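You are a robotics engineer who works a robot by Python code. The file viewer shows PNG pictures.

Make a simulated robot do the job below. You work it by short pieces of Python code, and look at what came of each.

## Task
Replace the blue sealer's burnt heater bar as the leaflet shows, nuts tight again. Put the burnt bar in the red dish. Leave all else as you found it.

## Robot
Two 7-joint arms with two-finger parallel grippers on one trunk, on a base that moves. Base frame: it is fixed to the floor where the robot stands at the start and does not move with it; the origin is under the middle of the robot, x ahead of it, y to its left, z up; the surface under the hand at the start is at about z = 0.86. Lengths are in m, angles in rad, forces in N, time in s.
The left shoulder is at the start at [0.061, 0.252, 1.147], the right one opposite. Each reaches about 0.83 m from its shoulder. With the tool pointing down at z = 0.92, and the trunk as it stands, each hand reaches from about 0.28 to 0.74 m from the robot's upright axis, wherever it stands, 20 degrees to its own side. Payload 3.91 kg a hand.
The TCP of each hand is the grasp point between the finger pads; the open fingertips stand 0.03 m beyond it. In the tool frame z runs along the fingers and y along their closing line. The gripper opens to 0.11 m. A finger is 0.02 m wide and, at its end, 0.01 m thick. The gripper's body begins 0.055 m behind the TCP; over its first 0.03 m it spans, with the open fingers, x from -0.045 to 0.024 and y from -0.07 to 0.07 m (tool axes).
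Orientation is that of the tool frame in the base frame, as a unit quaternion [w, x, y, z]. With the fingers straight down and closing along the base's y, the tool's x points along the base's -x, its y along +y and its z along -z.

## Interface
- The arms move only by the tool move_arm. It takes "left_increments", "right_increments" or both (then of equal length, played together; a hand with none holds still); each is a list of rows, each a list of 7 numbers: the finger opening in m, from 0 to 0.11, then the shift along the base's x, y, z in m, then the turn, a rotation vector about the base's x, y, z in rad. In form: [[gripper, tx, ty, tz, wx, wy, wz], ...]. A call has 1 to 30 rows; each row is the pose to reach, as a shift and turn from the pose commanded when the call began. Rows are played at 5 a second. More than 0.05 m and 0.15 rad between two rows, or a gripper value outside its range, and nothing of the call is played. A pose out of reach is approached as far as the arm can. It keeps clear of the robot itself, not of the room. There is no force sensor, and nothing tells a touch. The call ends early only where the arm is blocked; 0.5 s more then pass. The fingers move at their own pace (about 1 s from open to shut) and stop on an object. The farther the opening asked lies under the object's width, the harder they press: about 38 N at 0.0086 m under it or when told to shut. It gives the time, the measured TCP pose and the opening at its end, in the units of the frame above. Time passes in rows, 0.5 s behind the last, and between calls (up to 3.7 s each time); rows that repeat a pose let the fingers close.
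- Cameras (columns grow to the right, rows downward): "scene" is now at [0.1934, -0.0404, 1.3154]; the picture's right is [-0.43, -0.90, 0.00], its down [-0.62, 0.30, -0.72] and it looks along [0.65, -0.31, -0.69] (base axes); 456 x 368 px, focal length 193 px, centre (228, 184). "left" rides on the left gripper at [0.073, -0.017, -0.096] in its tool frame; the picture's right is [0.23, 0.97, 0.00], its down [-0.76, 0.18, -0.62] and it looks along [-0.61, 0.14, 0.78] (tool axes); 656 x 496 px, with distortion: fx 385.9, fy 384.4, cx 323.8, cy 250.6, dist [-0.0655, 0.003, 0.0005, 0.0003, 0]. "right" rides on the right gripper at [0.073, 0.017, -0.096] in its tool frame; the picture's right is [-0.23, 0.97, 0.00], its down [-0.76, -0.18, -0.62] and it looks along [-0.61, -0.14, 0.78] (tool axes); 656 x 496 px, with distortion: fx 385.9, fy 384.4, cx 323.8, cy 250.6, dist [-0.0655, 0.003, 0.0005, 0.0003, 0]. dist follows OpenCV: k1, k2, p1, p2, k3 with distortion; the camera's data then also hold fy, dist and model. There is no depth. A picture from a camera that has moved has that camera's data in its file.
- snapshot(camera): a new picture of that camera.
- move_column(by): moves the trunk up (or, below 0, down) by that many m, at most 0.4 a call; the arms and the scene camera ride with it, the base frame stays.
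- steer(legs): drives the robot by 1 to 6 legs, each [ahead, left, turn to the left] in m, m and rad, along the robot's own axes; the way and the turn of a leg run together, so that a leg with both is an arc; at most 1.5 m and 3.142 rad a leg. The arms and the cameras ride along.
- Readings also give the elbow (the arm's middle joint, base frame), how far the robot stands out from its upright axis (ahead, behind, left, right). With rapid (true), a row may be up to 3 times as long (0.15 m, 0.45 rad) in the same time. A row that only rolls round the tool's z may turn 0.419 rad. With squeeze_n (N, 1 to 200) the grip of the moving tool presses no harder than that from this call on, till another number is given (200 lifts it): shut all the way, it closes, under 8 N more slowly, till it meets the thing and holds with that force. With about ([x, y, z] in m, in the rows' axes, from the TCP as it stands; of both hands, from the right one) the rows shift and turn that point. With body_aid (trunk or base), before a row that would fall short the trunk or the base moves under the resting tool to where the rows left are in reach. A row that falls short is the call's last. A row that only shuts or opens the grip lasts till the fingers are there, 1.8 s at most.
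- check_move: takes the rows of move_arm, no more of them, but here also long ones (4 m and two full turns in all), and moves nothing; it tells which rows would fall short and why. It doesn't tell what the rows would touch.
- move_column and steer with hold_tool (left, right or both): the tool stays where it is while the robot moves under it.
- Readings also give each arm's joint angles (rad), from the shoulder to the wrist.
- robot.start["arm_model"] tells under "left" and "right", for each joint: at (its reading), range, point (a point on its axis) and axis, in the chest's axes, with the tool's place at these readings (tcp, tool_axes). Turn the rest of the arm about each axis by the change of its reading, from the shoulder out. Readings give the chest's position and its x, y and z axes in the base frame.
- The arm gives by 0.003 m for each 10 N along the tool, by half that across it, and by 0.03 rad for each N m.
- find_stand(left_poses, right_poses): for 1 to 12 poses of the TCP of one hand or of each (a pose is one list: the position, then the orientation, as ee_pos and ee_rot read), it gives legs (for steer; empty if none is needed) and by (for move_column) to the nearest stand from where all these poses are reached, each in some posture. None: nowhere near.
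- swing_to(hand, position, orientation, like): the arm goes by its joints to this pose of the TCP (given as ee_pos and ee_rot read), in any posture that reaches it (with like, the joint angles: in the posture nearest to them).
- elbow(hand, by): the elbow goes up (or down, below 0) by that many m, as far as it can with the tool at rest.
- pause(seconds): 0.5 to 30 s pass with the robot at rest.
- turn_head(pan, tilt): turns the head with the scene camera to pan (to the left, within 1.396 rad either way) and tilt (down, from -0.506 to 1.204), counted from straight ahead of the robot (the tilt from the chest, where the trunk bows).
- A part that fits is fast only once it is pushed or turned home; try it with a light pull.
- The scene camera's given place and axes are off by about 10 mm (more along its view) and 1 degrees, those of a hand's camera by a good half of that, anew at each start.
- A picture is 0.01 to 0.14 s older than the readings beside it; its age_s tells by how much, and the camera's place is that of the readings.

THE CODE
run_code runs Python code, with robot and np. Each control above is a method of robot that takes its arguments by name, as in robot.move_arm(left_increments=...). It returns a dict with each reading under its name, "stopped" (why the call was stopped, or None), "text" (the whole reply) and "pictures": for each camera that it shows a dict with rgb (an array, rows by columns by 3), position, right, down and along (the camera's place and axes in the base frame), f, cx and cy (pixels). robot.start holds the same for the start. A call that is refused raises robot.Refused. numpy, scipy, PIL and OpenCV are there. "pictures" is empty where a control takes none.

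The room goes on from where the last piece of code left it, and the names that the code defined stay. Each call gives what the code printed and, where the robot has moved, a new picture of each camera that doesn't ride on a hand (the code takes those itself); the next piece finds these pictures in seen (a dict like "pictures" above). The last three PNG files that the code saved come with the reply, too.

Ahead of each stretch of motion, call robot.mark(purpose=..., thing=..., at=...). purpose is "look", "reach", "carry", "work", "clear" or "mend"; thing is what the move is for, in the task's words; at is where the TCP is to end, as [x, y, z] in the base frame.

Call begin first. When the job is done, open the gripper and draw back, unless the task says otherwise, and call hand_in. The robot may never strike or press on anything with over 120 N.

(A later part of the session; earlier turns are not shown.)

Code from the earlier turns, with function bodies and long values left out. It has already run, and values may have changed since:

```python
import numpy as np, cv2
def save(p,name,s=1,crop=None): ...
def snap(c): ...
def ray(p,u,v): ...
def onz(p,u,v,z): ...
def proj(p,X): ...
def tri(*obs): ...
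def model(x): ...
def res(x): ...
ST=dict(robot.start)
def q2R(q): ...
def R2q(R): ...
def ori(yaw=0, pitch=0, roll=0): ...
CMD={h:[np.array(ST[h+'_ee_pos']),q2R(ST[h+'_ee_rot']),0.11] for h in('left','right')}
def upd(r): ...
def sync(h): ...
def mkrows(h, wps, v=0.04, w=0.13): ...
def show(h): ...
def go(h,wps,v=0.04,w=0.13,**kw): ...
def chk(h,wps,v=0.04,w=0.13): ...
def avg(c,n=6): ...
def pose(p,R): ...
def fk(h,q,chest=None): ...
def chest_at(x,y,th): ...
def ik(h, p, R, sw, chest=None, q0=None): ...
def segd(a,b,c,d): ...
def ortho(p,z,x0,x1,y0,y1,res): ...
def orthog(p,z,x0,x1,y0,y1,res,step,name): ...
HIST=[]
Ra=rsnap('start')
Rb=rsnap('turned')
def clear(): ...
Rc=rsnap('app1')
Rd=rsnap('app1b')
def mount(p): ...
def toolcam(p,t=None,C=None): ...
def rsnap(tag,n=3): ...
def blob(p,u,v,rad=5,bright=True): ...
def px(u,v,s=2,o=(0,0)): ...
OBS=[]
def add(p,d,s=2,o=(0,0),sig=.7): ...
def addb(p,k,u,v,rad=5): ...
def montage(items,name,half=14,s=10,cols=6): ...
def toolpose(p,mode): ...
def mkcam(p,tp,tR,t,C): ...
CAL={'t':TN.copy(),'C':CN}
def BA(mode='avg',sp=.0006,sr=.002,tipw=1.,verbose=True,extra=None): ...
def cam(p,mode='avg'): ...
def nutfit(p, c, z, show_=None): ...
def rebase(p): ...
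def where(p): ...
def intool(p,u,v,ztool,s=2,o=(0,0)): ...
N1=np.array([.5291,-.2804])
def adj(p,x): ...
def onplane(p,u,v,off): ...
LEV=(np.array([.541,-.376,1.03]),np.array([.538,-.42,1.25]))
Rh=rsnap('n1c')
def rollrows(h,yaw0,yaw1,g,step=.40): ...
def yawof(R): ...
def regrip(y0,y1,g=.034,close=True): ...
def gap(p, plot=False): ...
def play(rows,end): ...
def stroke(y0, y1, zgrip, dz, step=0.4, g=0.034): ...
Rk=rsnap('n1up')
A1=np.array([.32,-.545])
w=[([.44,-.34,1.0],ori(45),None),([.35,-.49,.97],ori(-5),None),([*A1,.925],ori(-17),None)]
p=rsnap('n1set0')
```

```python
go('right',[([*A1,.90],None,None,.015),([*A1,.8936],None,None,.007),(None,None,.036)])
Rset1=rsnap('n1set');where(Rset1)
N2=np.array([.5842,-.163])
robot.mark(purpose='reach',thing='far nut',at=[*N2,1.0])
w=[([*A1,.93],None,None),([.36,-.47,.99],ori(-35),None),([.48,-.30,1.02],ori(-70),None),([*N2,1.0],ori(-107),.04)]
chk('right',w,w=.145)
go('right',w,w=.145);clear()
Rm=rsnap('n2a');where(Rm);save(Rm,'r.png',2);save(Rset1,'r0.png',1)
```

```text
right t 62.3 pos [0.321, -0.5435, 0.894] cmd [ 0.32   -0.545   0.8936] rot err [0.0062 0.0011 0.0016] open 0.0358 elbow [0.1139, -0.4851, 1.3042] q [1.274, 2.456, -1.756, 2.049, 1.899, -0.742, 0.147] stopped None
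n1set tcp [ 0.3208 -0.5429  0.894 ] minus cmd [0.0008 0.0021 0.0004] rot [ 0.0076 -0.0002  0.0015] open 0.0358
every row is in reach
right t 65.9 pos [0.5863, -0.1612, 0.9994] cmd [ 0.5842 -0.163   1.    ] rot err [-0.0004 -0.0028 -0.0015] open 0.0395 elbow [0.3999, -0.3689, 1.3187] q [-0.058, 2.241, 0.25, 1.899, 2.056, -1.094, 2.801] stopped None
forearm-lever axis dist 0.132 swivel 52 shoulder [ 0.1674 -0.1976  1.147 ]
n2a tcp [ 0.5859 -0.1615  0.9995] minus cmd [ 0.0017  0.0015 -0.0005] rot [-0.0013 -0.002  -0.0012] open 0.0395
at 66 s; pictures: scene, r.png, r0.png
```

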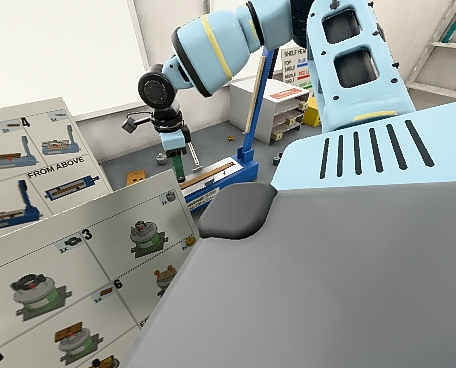

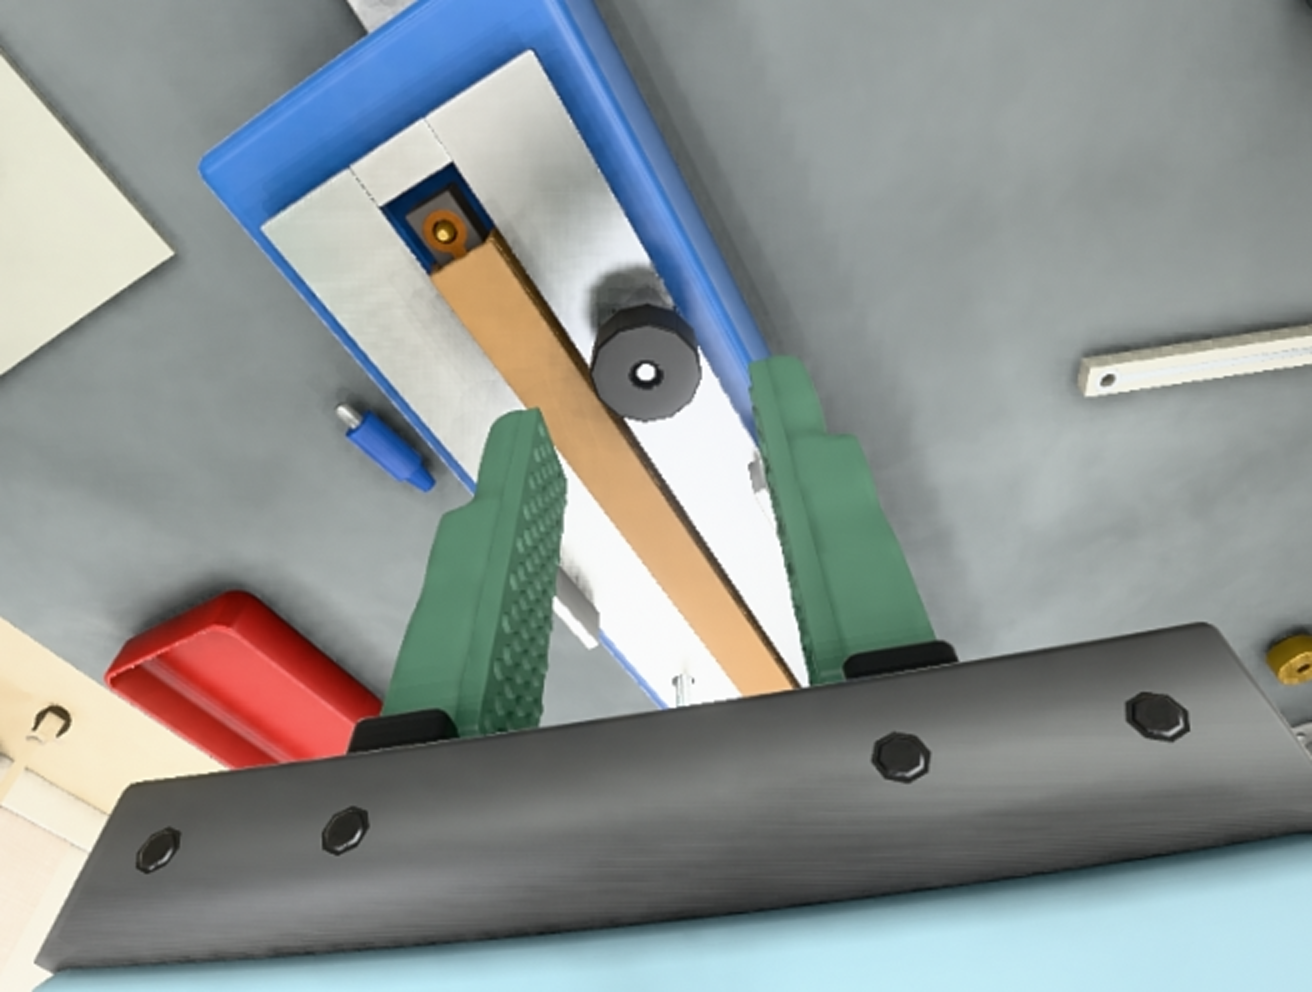

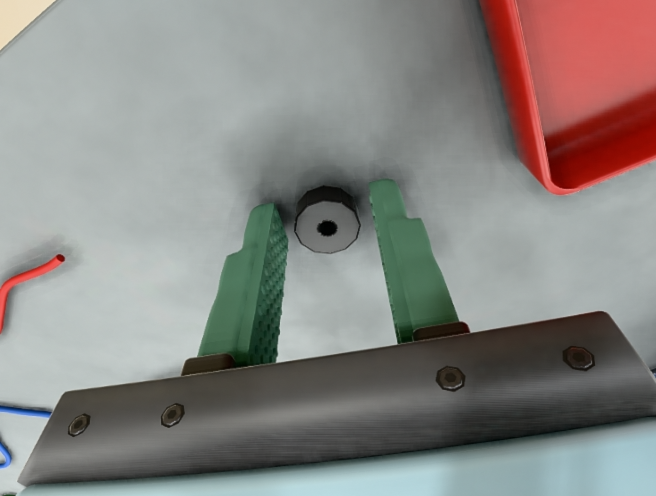

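```python
addb(Rm,'s2',646,372,7);addb(Rc,'s2',1092,227,7);addb(Rd,'s2',1097,228,7)
add(Rm,{'f4':(532,48),'f3':(261,230),'foot':(176,254),'plug':(429,485),'nbh':(1107,379),'rg3':(432,273)})
add(Rd,{'f4':(1288,65),'rg3':(1141,30)});add(Rc,{'f4':(1283,63)});add(Rb,{'f3':(1239,424)})
r=BA()
nutfit(Rm,CAL['P']['s2'],.9452,'n.png')
```

```text
avg cost 34.9 mount [ 0.0096  0.0007 -0.0042 -0.0019  0.0045  0.007   0.0002  0.0003  0.0009] sd [0.0006 0.0003 0.0008 0.0022 0.0017 0.002 ]
   f1 [ 0.516  -0.3458  0.931 ] [0.0004 0.0004 0.0009]
   f2 [ 0.5874 -0.3489  0.9307] [0.0005 0.0005 0.0009]
   f3 [ 0.5248 -0.0934  0.9304] [0.0007 0.0007 0.001 ]
   f4 [ 0.5973 -0.0954  0.9298] [0.0006 0.0007 0.0011]
   foot [ 0.4544 -0.0863  0.8624] [0.0006 0.0008 0.0011]
   nbh [ 0.7019 -0.2844  0.8667] [0.0009 0.0007 0.0012]
   pinR [ 0.5519 -0.3264  0.9336] [0.0008 0.0006 0.0013]
   plug [ 0.4659 -0.2     0.8659] [0.0004 0.0005 0.001 ]
   rg2 [ 0.5602 -0.3208  0.9354] [0.0004 0.0004 0.0009]
   rg3 [ 0.5528 -0.1205  0.9344] [0.0005 0.0006 0.001 ]
   s1 [ 0.5293 -0.2799  0.9444] [0.0003 0.0003 0.0008]
   s2 [ 0.5837 -0.1621  0.9442] [0.0004 0.0005 0.0009]
   start [-0.0001  0.0004 -0.0004 -0.0005  0.0009  0.0012]
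   turned [0.     0.0001 0.0001 0.0006 0.     0.0001]
   app1 [ 0.0003 -0.      0.0001 -0.0007  0.0002  0.0006]
   app1b [ 0.0005 -0.     -0.0002 -0.0007 -0.0002  0.0006]
   app2 [-0.0003  0.0005 -0.0002  0.0006 -0.0001 -0.0001]
   n1a [-0.0001 -0.0005 -0.     -0.0002 -0.0007 -0.0012]
   n1b [-0.0007 -0.0008  0.0002 -0.0004  0.0002 -0.0002]
   n1c [ 0.0005  0.0002  0.0001  0.0017 -0.0006 -0.0001]
   n1up [-0.0001 -0.0005 -0.0002 -0.0004  0.0004 -0.0001]
   n2a [-0.      0.0005  0.0006  0.0004  0.0002  0.0001]
at 66 s; pictures: n.png
```

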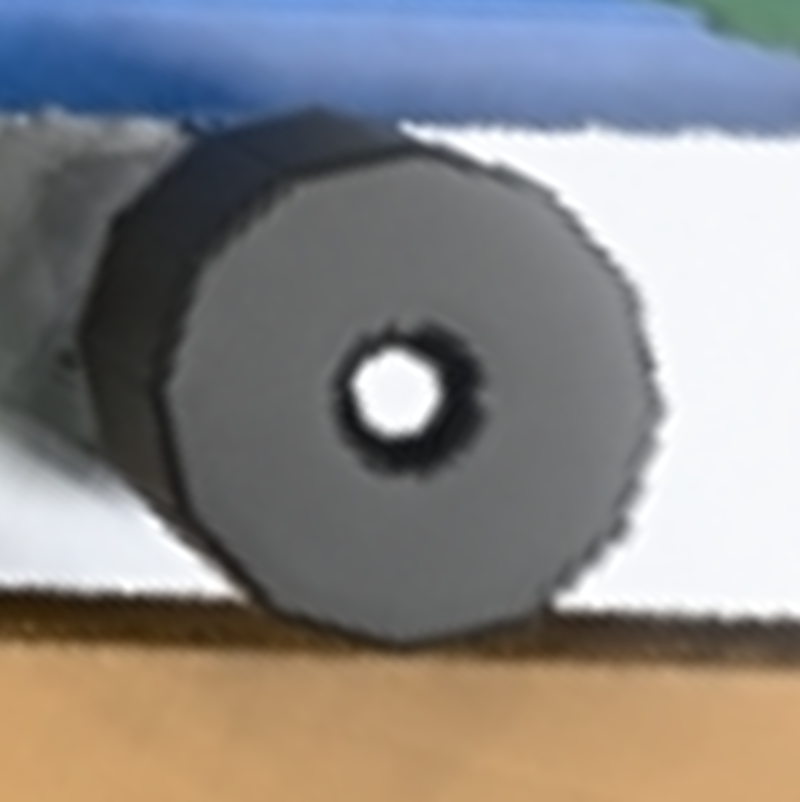

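```python
CMD['right'][0]=CMD['right'][0]+[.0013,.0015,0]
N2=np.array([.5837,-.1619])
robot.mark(purpose='reach',thing='far nut',at=[*N2,.967])
go('right',[([*N2,.975],None,.034,.015),([*N2,.967],None,.034,.008)])
p=rsnap('n2b');where(p);print(intool(p,*(np.array(blob(p,326,221,9))*2+.5),.0228))
save(p,'r0.png',1)
```

```text
right t 66.8 pos [0.5843, -0.1628, 0.9678] cmd [ 0.5837 -0.1619  0.967 ] rot err [-0.0016 -0.0012  0.0029] open 0.0337 elbow [0.4089, -0.3679, 1.3085] q [-0.124, 2.236, 0.232, 1.918, 2.007, -1.014, 2.824] stopped None
n2b tcp [ 0.5838 -0.1625  0.9678] minus cmd [ 0.0001 -0.0006  0.0008] rot [-0.0011 -0.0017  0.0039] open 0.0337
[0.0011 0.0002 0.0228]
at 67 s; pictures: scene, r0.png
```

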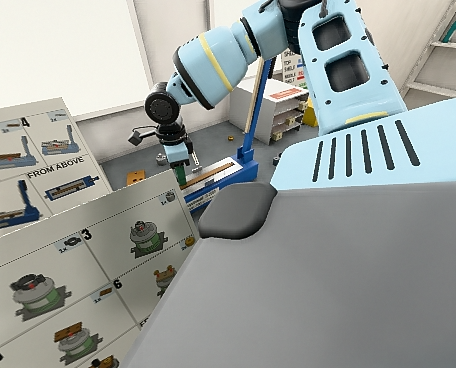

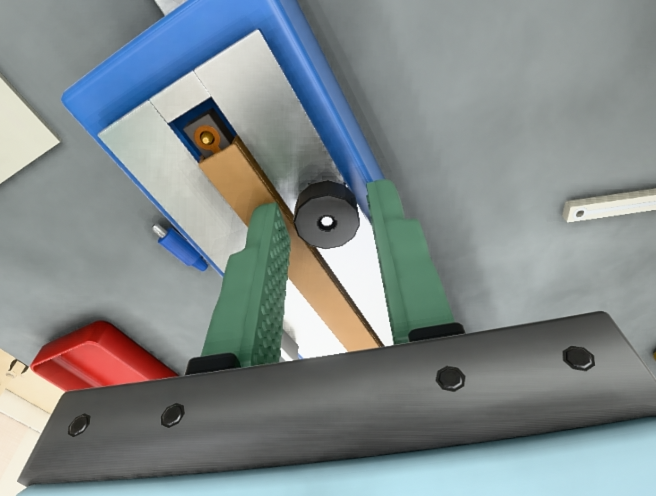

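```python
robot.mark(purpose='work',thing='far nut',at=[*N2,.967])
ang=list(np.radians([6,14,26]))+list(np.radians(np.linspace(26,300,14)[1:]))
rows=[[0.,0,0,0,0,0,0]]+[[0.,0,0,0,0,0,float(a)] for a in ang]
print(robot.check_move(right_increments=rows)['text'])
play(rows,[CMD['right'][0],ori(193),0.]);clear()
turns2=300/360
p=rsnap('n2c');where(p);print(gap(p));save(p,'r.png',2)
```

```text
every row is in reach
right t 70.9 pos [0.5833, -0.1619, 0.9684] cmd [ 0.5837 -0.1619  0.967 ] rot err [-0.0018 -0.0022  0.0037] open 0.0236 elbow [0.4145, -0.4075, 1.2367] q [-0.358, 1.983, 0.656, 1.918, 1.777, -1.3, -2.309] stopped None
forearm-lever axis dist 0.091 swivel 71 shoulder [ 0.1671 -0.198   1.1469]
n2c tcp [ 0.5824 -0.1626  0.9677] minus cmd [-0.0013 -0.0007  0.0007] rot [-0.0024 -0.0026  0.0045] open 0.0236
(np.float64(224.16), np.float64(230.79), np.float64(6.63), 211)
at 71 s; pictures: scene, r.png
```

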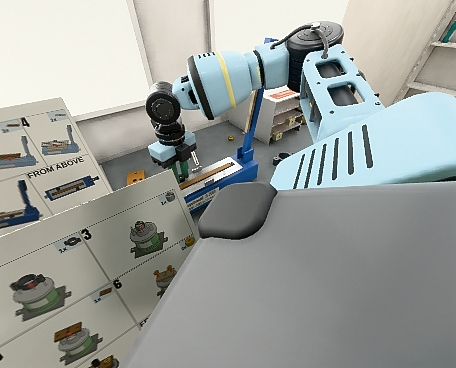

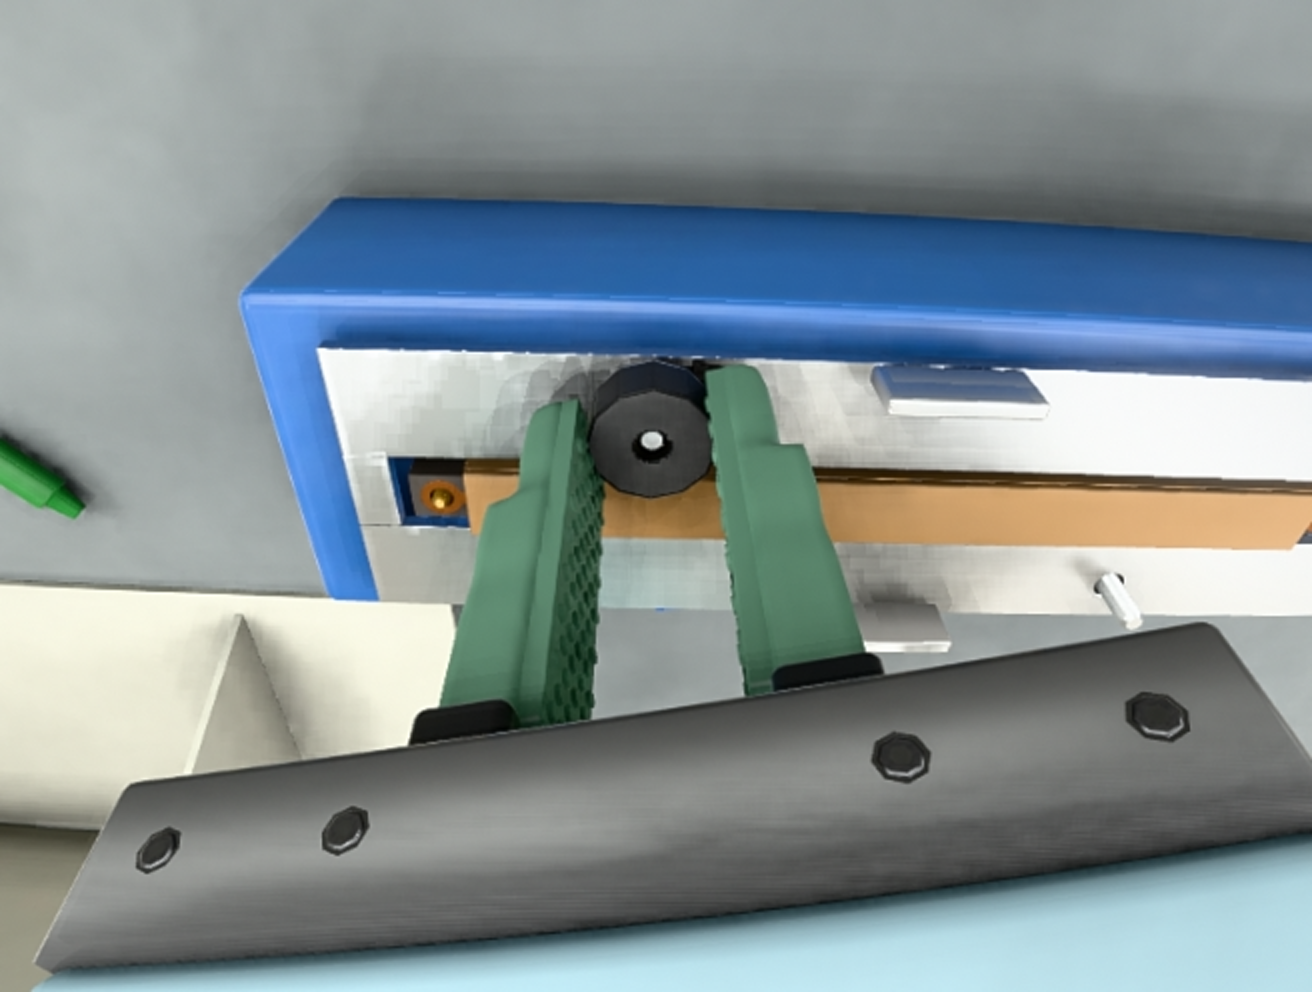

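```python
Rn=p
def stroke(y0,y1,zgrip,dz,step=.41,g=.034):
    p0,Ra_,_=CMD['right'];z=float(zgrip-p0[2])
    rows=[[g,0,0,z,0,0,0]]+[[g,0,0,z,0,0,r[6]] for r in rollrows('right',y1,y0,g,.41)]
    a=rows[-1][6];rows.append([0.,0,0,z,0,0,a])
    rows+=[[0.,0,0,z,0,0,a+r[6]] for r in rollrows('right',y0,y1,0,step)]
    if dz: rows.append([0.,0,0,z+dz,0,0,rows[-1][6]])
    return play(rows,[p0+[0,0,z+dz],Ra_,0.])
pics=[]
for k in range(4):
    r=stroke(-107,193,[.967,.967,.9675,.968][k],.004 if k==3 else 0);turns2+=300/360;clear()
    p=rsnap('n2_%.1f'%turns2);where(p);print(turns2,gap(p));pics.append(p)
    if r['stopped'] or segd(*fk('right',ST['right_joint angles'])[2][4:6],*LEV)<.08: break
montage([(p,'',px(652,440)) for p in pics],'m.png',half=45,s=5,cols=4)
```

```text
right t 77.8 pos [0.5833, -0.1619, 0.9681] cmd [ 0.5837 -0.1619  0.967 ] rot err [-0.0022  0.0018  0.0037] open 0.0246 elbow [0.4137, -0.4088, 1.2311] q [-0.358, 1.979, 0.667, 1.916, 1.777, -1.309, -2.311] stopped None
forearm-lever axis dist 0.090 swivel 71 shoulder [ 0.1678 -0.1975  1.1464]
n2_1.7 tcp [ 0.5831 -0.1624  0.9683] minus cmd [-0.0006 -0.0005  0.0013] rot [-0.0027  0.0014  0.0038] open 0.0246
1.6666666666666667 (np.float64(224.14), np.float64(232.11), np.float64(7.97), 159)
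right t 84.7 pos [0.5835, -0.1626, 0.9687] cmd [ 0.5837 -0.1619  0.967 ] rot err [0.002  0.0002 0.0097] open 0.0237 elbow [0.4129, -0.4069, 1.2355] q [-0.354, 1.983, 0.654, 1.913, 1.782, -1.299, -2.32] stopped None
forearm-lever axis dist 0.091 swivel 71 shoulder [ 0.1677 -0.1971  1.1476]
n2_2.5 tcp [ 0.5829 -0.1625  0.9688] minus cmd [-0.0008 -0.0006  0.0018] rot [0.0017 0.0016 0.01  ] open 0.0237
2.5 (np.float64(224.97), np.float64(233.53), np.float64(8.57), 89)
right t 91.6 pos [0.5827, -0.1629, 0.9681] cmd [ 0.5837 -0.1619  0.9675] rot err [ 0.0022 -0.0018  0.0097] open 0.0233 elbow [0.4096, -0.4091, 1.2326] q [-0.363, 1.972, 0.677, 1.916, 1.775, -1.312, -2.318] stopped None
forearm-lever axis dist 0.090 swivel 72 shoulder [ 0.1684 -0.1959  1.1477]
n2_3.3 tcp [ 0.5825 -0.1627  0.9682] minus cmd [-0.0012 -0.0008  0.0007] rot [ 0.0023 -0.0003  0.0093] open 0.0233
3.3333333333333335 (np.float64(221.02), np.float64(231.11), np.float64(10.09), 68)
right t 98.7 pos [0.5835, -0.1633, 0.9717] cmd [ 0.5837 -0.1619  0.972 ] rot err [-0.0035 -0.0044  0.0057] open 0.0243 elbow [0.4119, -0.4106, 1.2343] q [-0.344, 1.979, 0.663, 1.92, 1.78, -1.314, -2.311] stopped None
forearm-lever axis dist 0.091 swivel 71 shoulder [ 0.1678 -0.1982  1.1462]
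n2_4.2 tcp [ 0.5823 -0.1633  0.9724] minus cmd [-0.0014 -0.0014  0.0004] rot [-0.0012 -0.0046  0.0052] open 0.0243
4.166666666666667 (np.float64(222.4), np.float64(231.42), np.float64(9.03), 80)
at 99 s; pictures: scene, m.png
```

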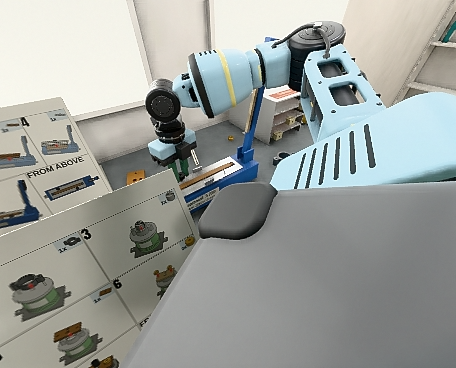

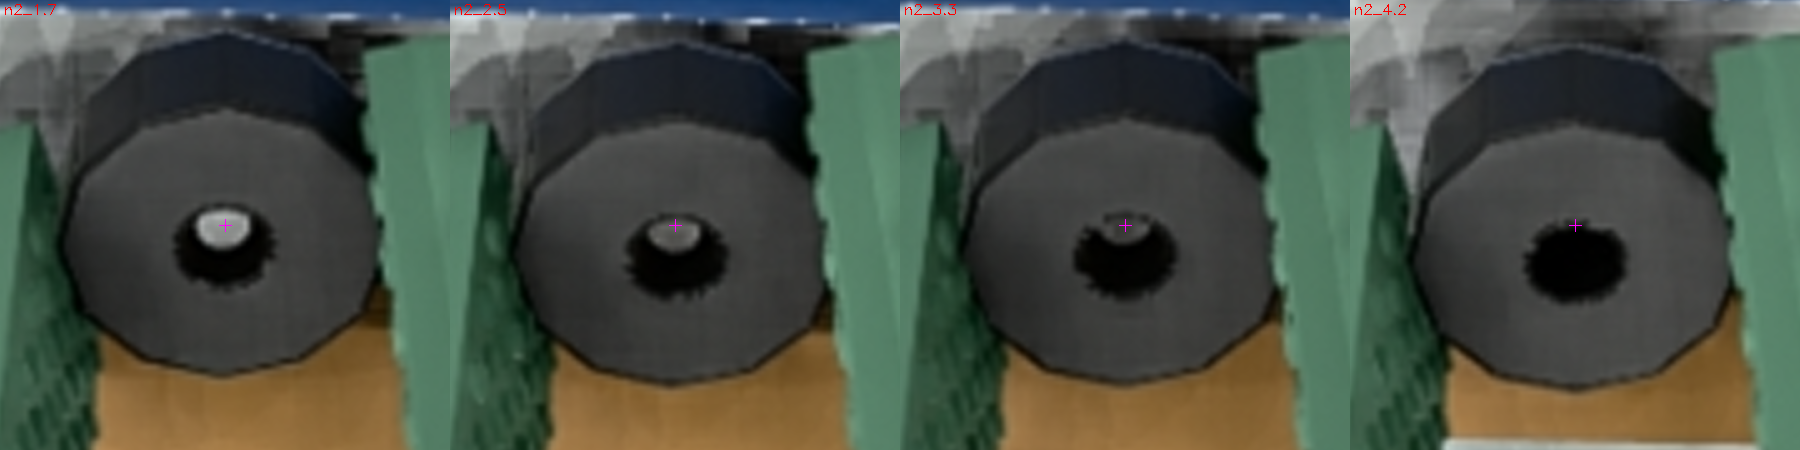

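```python
A2=np.array([.315,-.60])
robot.mark(purpose='carry',thing='far nut',at=[*A2,.8948])
go('right',[([*N2,.982],None,None,.01),([*N2,1.0],None,None)],v=.02)
Ro=rsnap('n2up');where(Ro);save(Ro,'r.png',2)
if ST['right_opening']>.02 and abs(toolpose(Ro,'avg')[0][2]-1.0)<.002:
    w=[([.47,-.22,1.005],ori(143),None),([.40,-.34,1.0],ori(93),None),([.34,-.52,.97],ori(40),None),([*A2,.93],ori(13),None),([*A2,.902],None,None,.015),([*A2,.8946],None,None,.008),(None,None,.036)]
    chk('right',w,w=.148)
    go('right',w,w=.148);clear()
    Rset2=rsnap('n2set');where(Rset2);save(Rset2,'r0.png',1)
```

```text
right t 99.6 pos [0.5829, -0.1627, 0.9979] cmd [ 0.5837 -0.1619  1.    ] rot err [ 0.0002 -0.002   0.0037] open 0.0243 elbow [0.4084, -0.4118, 1.2343] q [-0.333, 1.965, 0.723, 1.909, 1.801, -1.389, -2.316] stopped None
n2up tcp [ 0.5826 -0.1627  0.9982] minus cmd [-0.0011 -0.0008 -0.0018] rot [ 0.0003 -0.0025  0.0037] open 0.0243
right hand would fall short: row 23, 24, 25, 26, 27 (row 23: joint 1, 7 at its end (1 is at the shoulder); short by 0.015 m and 3.7 rad; another posture of the arm reaches the last pose; with body_aid the robot looks for a place from which the rows are in reach)
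right t 105.2 pos [0.3136, -0.6006, 0.8958] cmd [ 0.315  -0.6     0.8946] rot err [0.006  0.0007 0.0057] open 0.0362 elbow [0.031, -0.4874, 1.0509] q [-0.782, 0.541, 1.45, 1.85, 1.316, -1.702, -0.517] stopped None
forearm-lever axis dist 0.308 swivel 105 shoulder [ 0.1684 -0.1973  1.1433]
n2set tcp [ 0.3142 -0.6001  0.895 ] minus cmd [-0.0008 -0.0001  0.0004] rot [0.0061 0.001  0.0066] open 0.0362
at 105 s; pictures: scene, r.png, r0.png
```

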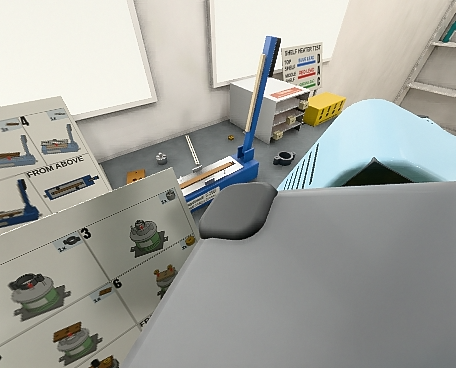

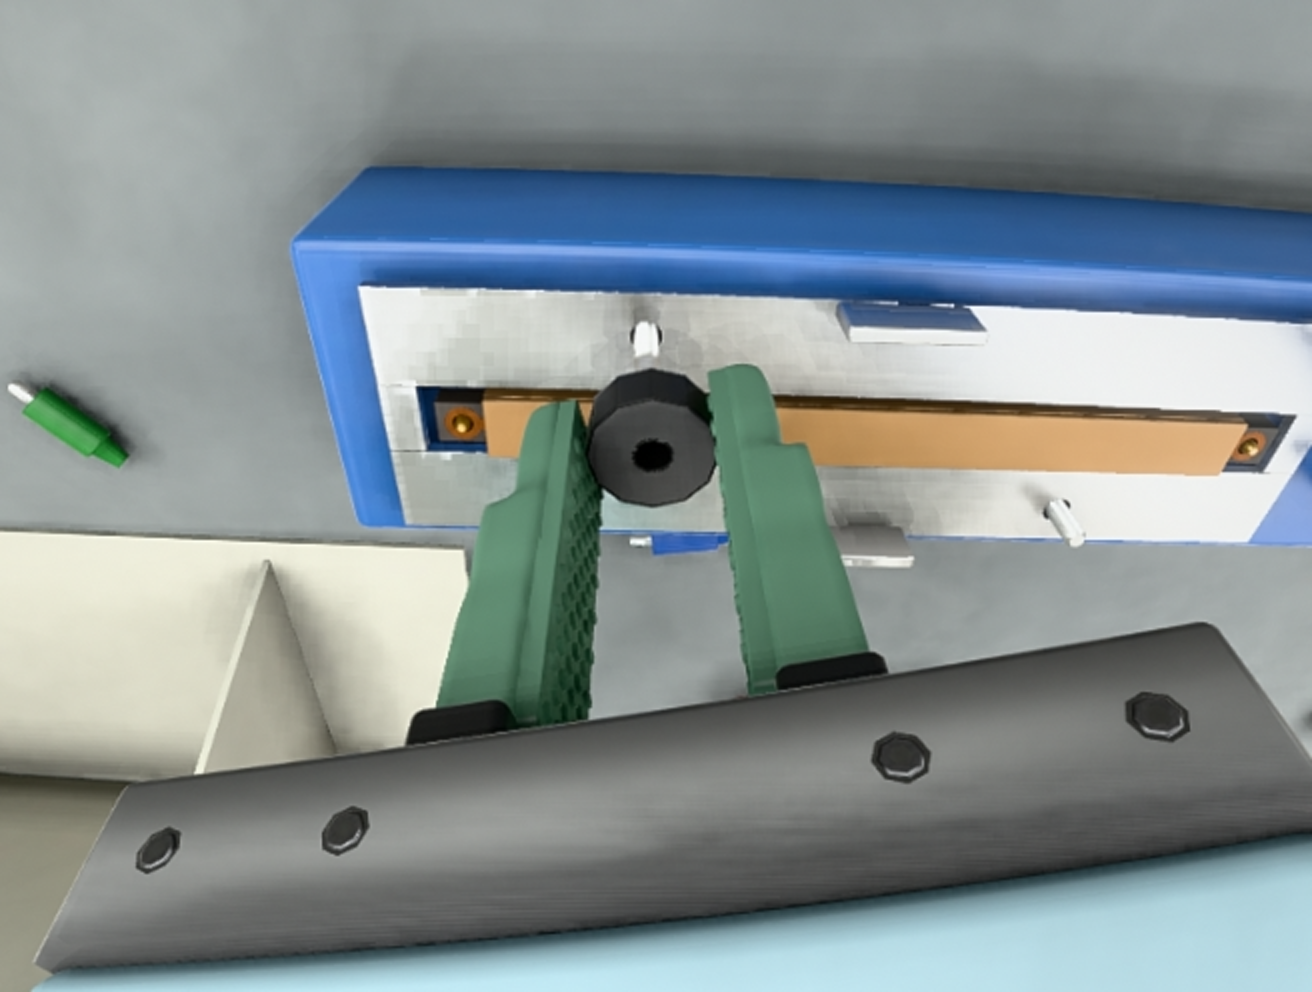

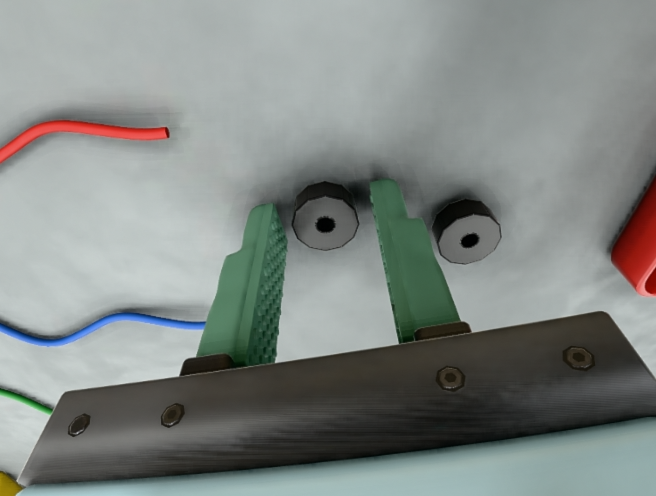

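```python
def gc(wps,v=0.04,w=0.145,**kw):
    rows,end=mkrows('right',wps,v,w)
    t=robot.check_move(right_increments=rows)['text']
    if 'every row is in reach' not in t: print('NOT PLAYED:',t);raise RuntimeError('check')
    r=go('right',wps,v,w,**kw);clear();return r
add(Rn,{'f4':(318,348),'s1':(1134,623)});add(Ro,{'f4':(359,286),'f3':(405,527),'f1':(1250,543),'s1':(1078,542),'rg2':(1247,423),'rg3':(489,456)})
r=BA(verbose=False);print(CAL['P'])
C=np.array([.5565,-.221]);YS=-92.1
robot.mark(purpose='reach',thing='clamp frame',at=[*C,1.01])
gc([([*A2,.93],None,None),([.35,-.50,.99],ori(-10),.05),([.44,-.32,1.02],ori(-50),.07),([*C,1.01],ori(YS),.09)])
Rp=rsnap('fr0');where(Rp);save(Rp,'r.png',2)
```

```text
avg cost 43.9 mount [ 0.0098  0.0007 -0.0043 -0.0017  0.0048  0.0072  0.0002  0.0004  0.001 ] sd [0.0005 0.0003 0.0007 0.0021 0.0016 0.0018]
{'f1': array([ 0.5159, -0.3459,  0.9309]), 'f2': array([ 0.5876, -0.349 ,  0.9304]), 'f3': array([ 0.5249, -0.0931,  0.9309]), 'f4': array([ 0.5971, -0.0954,  0.9297]), 'foot': array([ 0.4542, -0.0862,  0.8625]), 'nbh': array([ 0.7017, -0.2845,  0.8667]), 'pinR': array([ 0.5519, -0.3264,  0.9335]), 'plug': array([ 0.4658, -0.1999,  0.8659]), 'rg2': array([ 0.5606, -0.3208,  0.9346]), 'rg3': array([ 0.5524, -0.1205,  0.9347]), 's1': array([ 0.5293, -0.2799,  0.9442]), 's2': array([ 0.5835, -0.1621,  0.9443])}
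right t 109.1 pos [0.5553, -0.2216, 1.0127] cmd [ 0.5565 -0.221   1.01  ] rot err [-0.0042  0.0043 -0.0029] open 0.0906 elbow [0.3701, -0.4625, 1.162] q [-0.871, 1.674, 1.464, 2.011, 1.656, -1.696, 2.621] stopped None
forearm-lever axis dist 0.082 swivel 94 shoulder [ 0.1681 -0.1982  1.1489]
fr0 tcp [ 0.5556 -0.2218  1.0119] minus cmd [-0.0009 -0.0008  0.0019] rot [-0.0044  0.004  -0.0018] open 0.0906
at 109 s; pictures: scene, r.png
```

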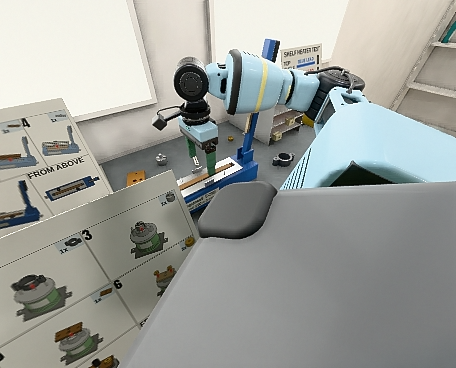

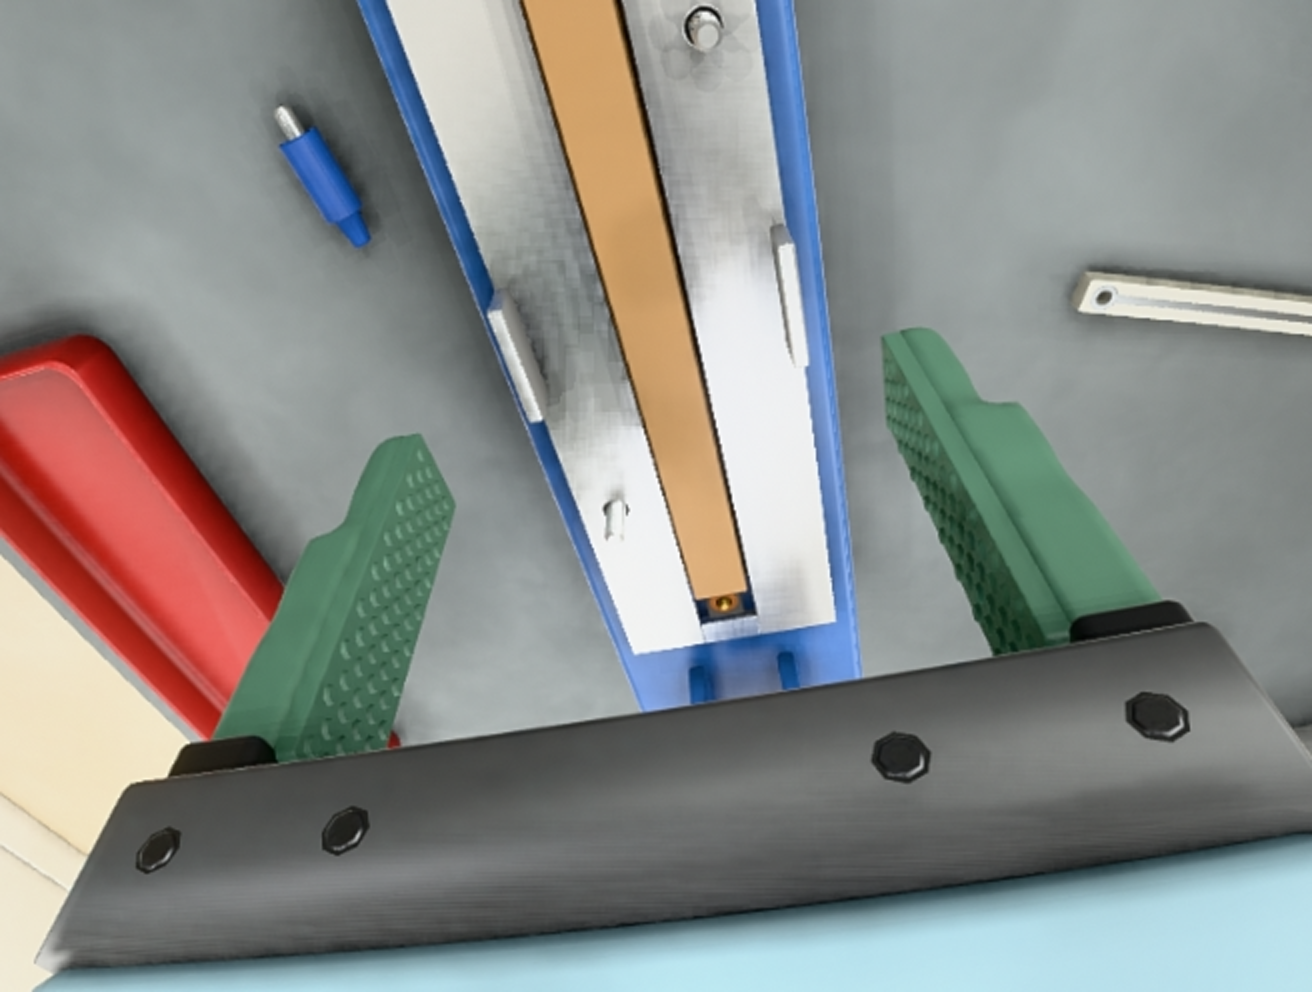

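```python
r=robot.elbow(hand='right',by=.13);upd(r);show('right');clear()
add(Rp,{'f1':(634,655),'f2':(835,621),'plug':(362,244),'nbh':(1104,297),'s2':(706,33),'s1':(615,536),'rg2':(747,592)})
r=BA(verbose=False);print(CAL['P'])
print(Rp['cam']['position'])
for z in(.942,.945):print([onz(Rp['cam'],*px(u,v),z) for u,v in[(488,311),(532,420),(793,241),(807,364)]])
gc([([*C,.975],None,.088,.02),([*C,.9625],None,.088,.008)])
Rq=rsnap('fr1');where(Rq);save(Rq,'r.png',2)
```

```text
right t 111.8 pos [0.555, -0.222, 1.0129] cmd [ 0.5565 -0.221   1.01  ] rot err [-0.0028  0.0001 -0.0001] open 0.0906 elbow [0.3543, -0.4369, 1.2888] q [0.258, 2.04, 0.056, 2.016, 1.936, -1.248, 2.515] stopped None
forearm-lever axis dist 0.108 swivel 63 shoulder [ 0.1674 -0.1982  1.1469]
avg cost 51.5 mount [ 0.0096  0.0006 -0.0044 -0.0011  0.0049  0.0073  0.0002  0.0003  0.001 ] sd [0.0005 0.0003 0.0007 0.002  0.0016 0.0018]
{'f1': array([ 0.5158, -0.3459,  0.9311]), 'f2': array([ 0.5874, -0.3489,  0.9305]), 'f3': array([ 0.5248, -0.0931,  0.931 ]), 'f4': array([ 0.597 , -0.0954,  0.9298]), 'foot': array([ 0.4542, -0.0862,  0.8626]), 'nbh': array([ 0.7013, -0.2846,  0.8669]), 'pinR': array([ 0.5518, -0.3264,  0.9335]), 'plug': array([ 0.4657, -0.2   ,  0.8661]), 'rg2': array([ 0.5605, -0.3208,  0.9348]), 'rg3': array([ 0.5524, -0.1206,  0.9348]), 's1': array([ 0.5292, -0.2799,  0.9443]), 's2': array([ 0.5834, -0.1621,  0.9444])}
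[ 0.5771 -0.1395  1.1113]
[array([ 0.5208, -0.2049,  0.942 ]), array([ 0.5199, -0.2365,  0.942 ]), array([ 0.5928, -0.2076,  0.942 ]), array([ 0.5912, -0.2395,  0.942 ])]
[array([ 0.5218, -0.2037,  0.945 ]), array([ 0.521 , -0.2347,  0.945 ]), array([ 0.5926, -0.2064,  0.945 ]), array([ 0.591 , -0.2377,  0.945 ])]
right t 112.9 pos [0.5566, -0.2222, 0.9625] cmd [ 0.5565 -0.221   0.9625] rot err [ 0.      0.     -0.0001] open 0.0884 elbow [0.3671, -0.4353, 1.2729] q [0.133, 2.011, 0.051, 2.028, 1.843, -1.138, 2.552] stopped None
forearm-lever axis dist 0.098 swivel 61 shoulder [ 0.1674 -0.1981  1.147 ]
fr1 tcp [ 0.5566 -0.2223  0.962 ] minus cmd [ 0.0001 -0.0013 -0.0005] rot [0.0003 0.0002 0.0016] open 0.0884
at 113 s; pictures: scene, r.png
```

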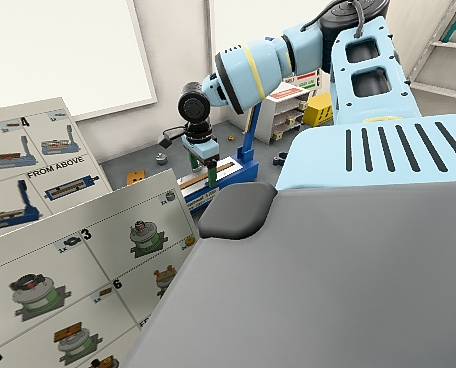

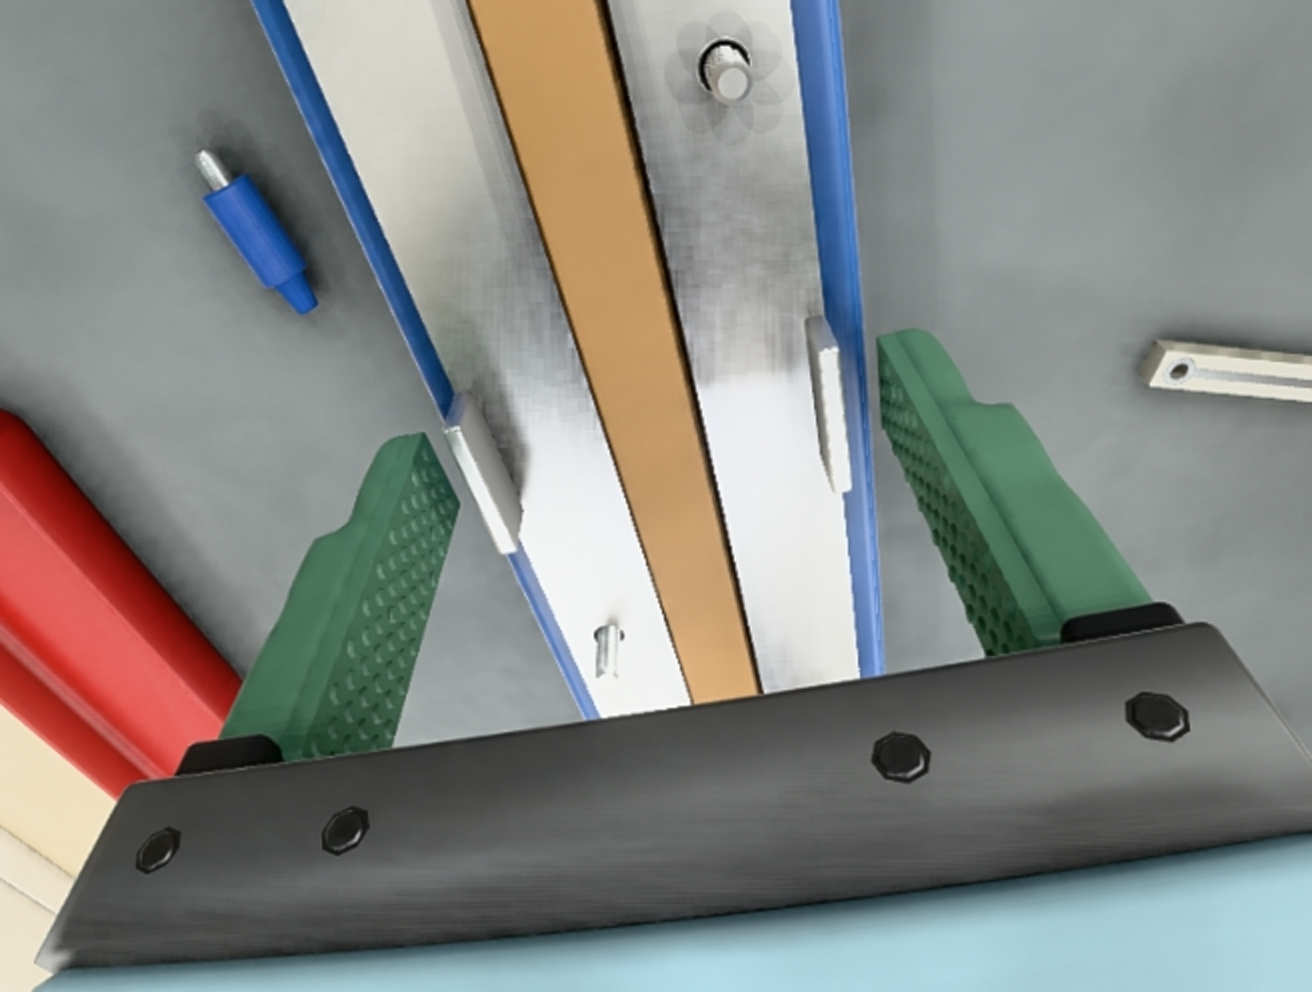

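```python
robot.mark(purpose='carry',thing='clamp frame',at=[*C,.99])
gc([(None,None,0.)])
Rr_=rsnap('fr2');where(Rr_)
gc([([*C,.968],None,None,.003),([*C,.982],None,None,.005),([*C,.992],None,None,.01)])
Rs=rsnap('fr3');where(Rs);save(Rs,'r.png',2);save(Rr_,'r0.png',2)
```

```text
right t 113.9 pos [0.5566, -0.2221, 0.9626] cmd [ 0.5565 -0.221   0.9625] rot err [ 0.0014 -0.0014 -0.0001] open 0.0712 elbow [0.3681, -0.4351, 1.2764] q [0.133, 2.011, 0.051, 2.028, 1.843, -1.136, 2.552] stopped None
forearm-lever axis dist 0.098 swivel 61 shoulder [ 0.1673 -0.1981  1.147 ]
fr2 tcp [ 0.5566 -0.2222  0.9621] minus cmd [ 0.0001 -0.0012 -0.0004] rot [ 0.001  -0.0009  0.0017] open 0.0712
right t 115.5 pos [0.5566, -0.2211, 0.9951] cmd [ 0.5565 -0.221   0.992 ] rot err [ 0.0014 -0.0014 -0.0001] open 0.0712 elbow [0.3573, -0.4347, 1.2836] q [0.22, 2.025, 0.051, 2.025, 1.899, -1.208, 2.529] stopped None
forearm-lever axis dist 0.105 swivel 63 shoulder [ 0.1673 -0.1981  1.147 ]
fr3 tcp [ 0.5566 -0.2211  0.9941] minus cmd [ 0.0001 -0.0001  0.0021] rot [ 0.0019 -0.0018  0.0012] open 0.0712
at 116 s; pictures: scene, r.png, r0.png
```

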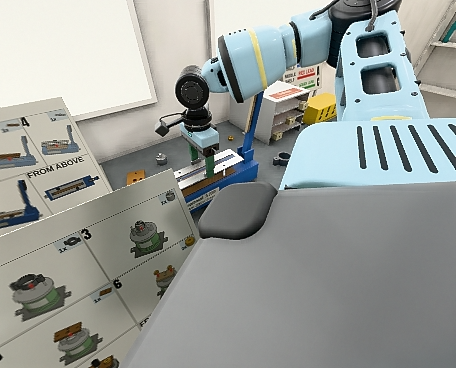

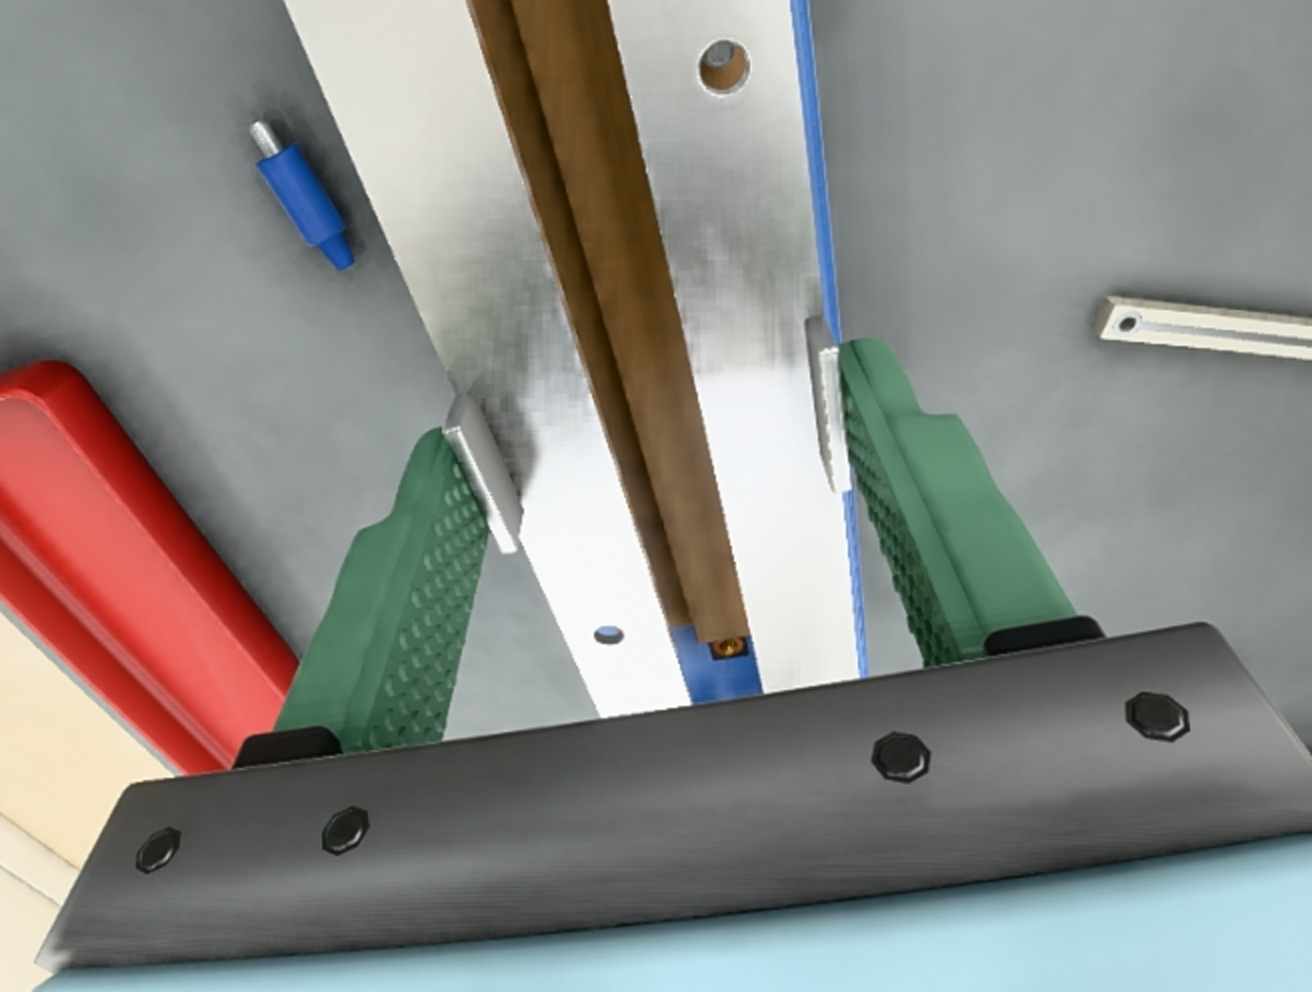

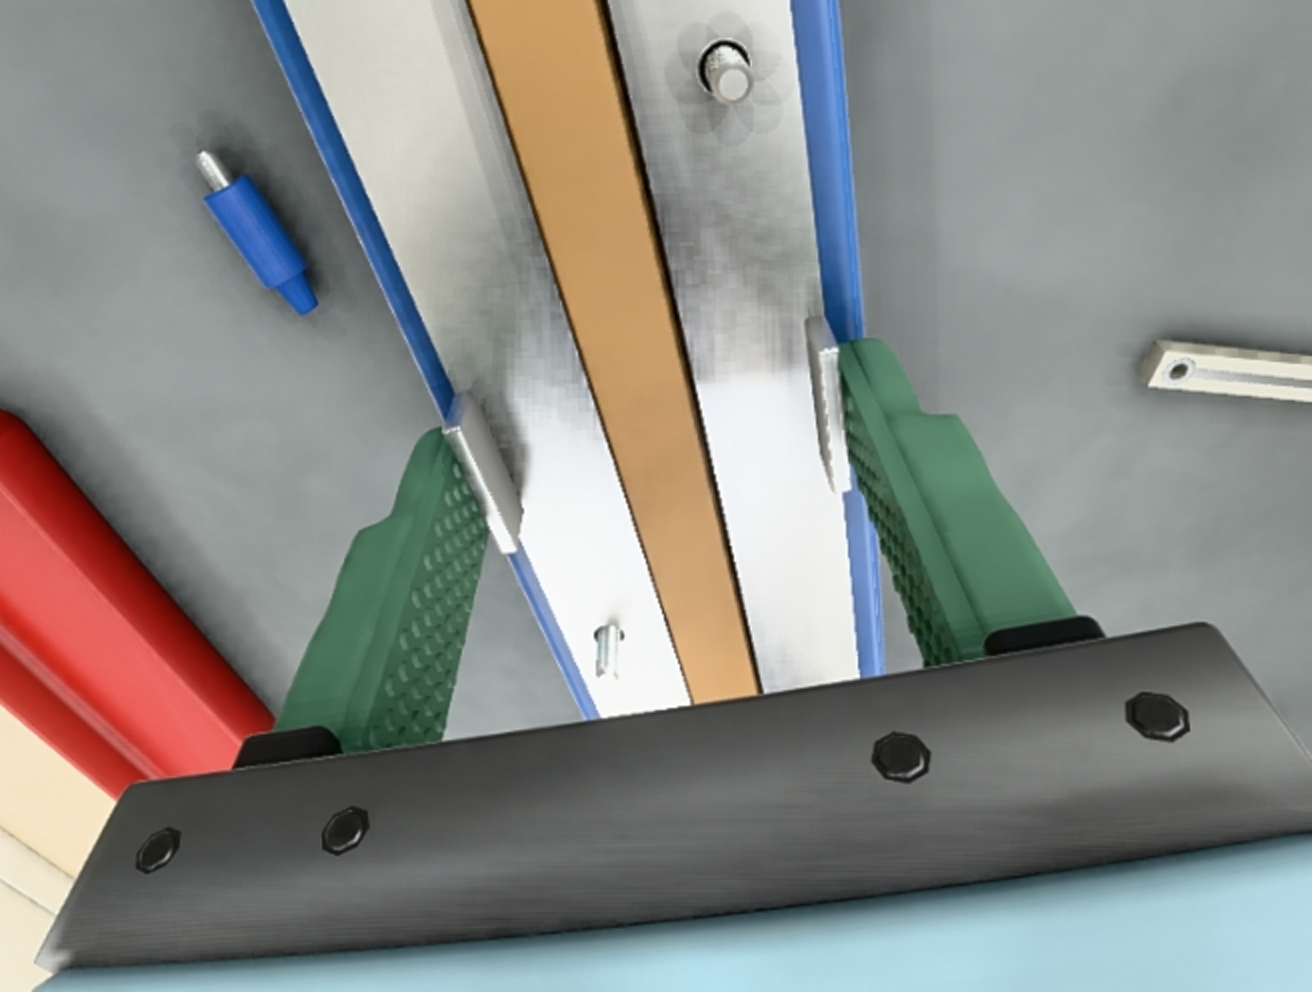

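```python
byt={p['tag']:p for p in HIST}
c0=cam(byt['n1set0']);c1=cam(Rset2)
print('dish corner',tri((c0,*px(1045,315)),(Rb['cam'],*px(280,168)),(Rd['cam'],*px(100,407))))
print('blue tip',onz(c0,*px(427,668),.862),'red tip',onz(c0,*px(180,440),.862),'green',onz(Rb['cam'],*px(98,494),.862))
orthog(Rb['cam'],.86,.25,.65,-.72,-.08,.0005,.05,'o.png')
orthog(cam(Rs),.885,.22,.5,-.5,-.1,.0005,.05,'o2.png')
```

```text
dish corner (array([ 0.3441, -0.4629,  0.8858]), [0.0011, 0.0023, 0.0018])
blue tip [ 0.3832 -0.6616  0.862 ] red tip [ 0.2807 -0.6573  0.862 ] green [ 0.4833 -0.6661  0.862 ]
at 116 s; pictures: o.png, o2.png
```

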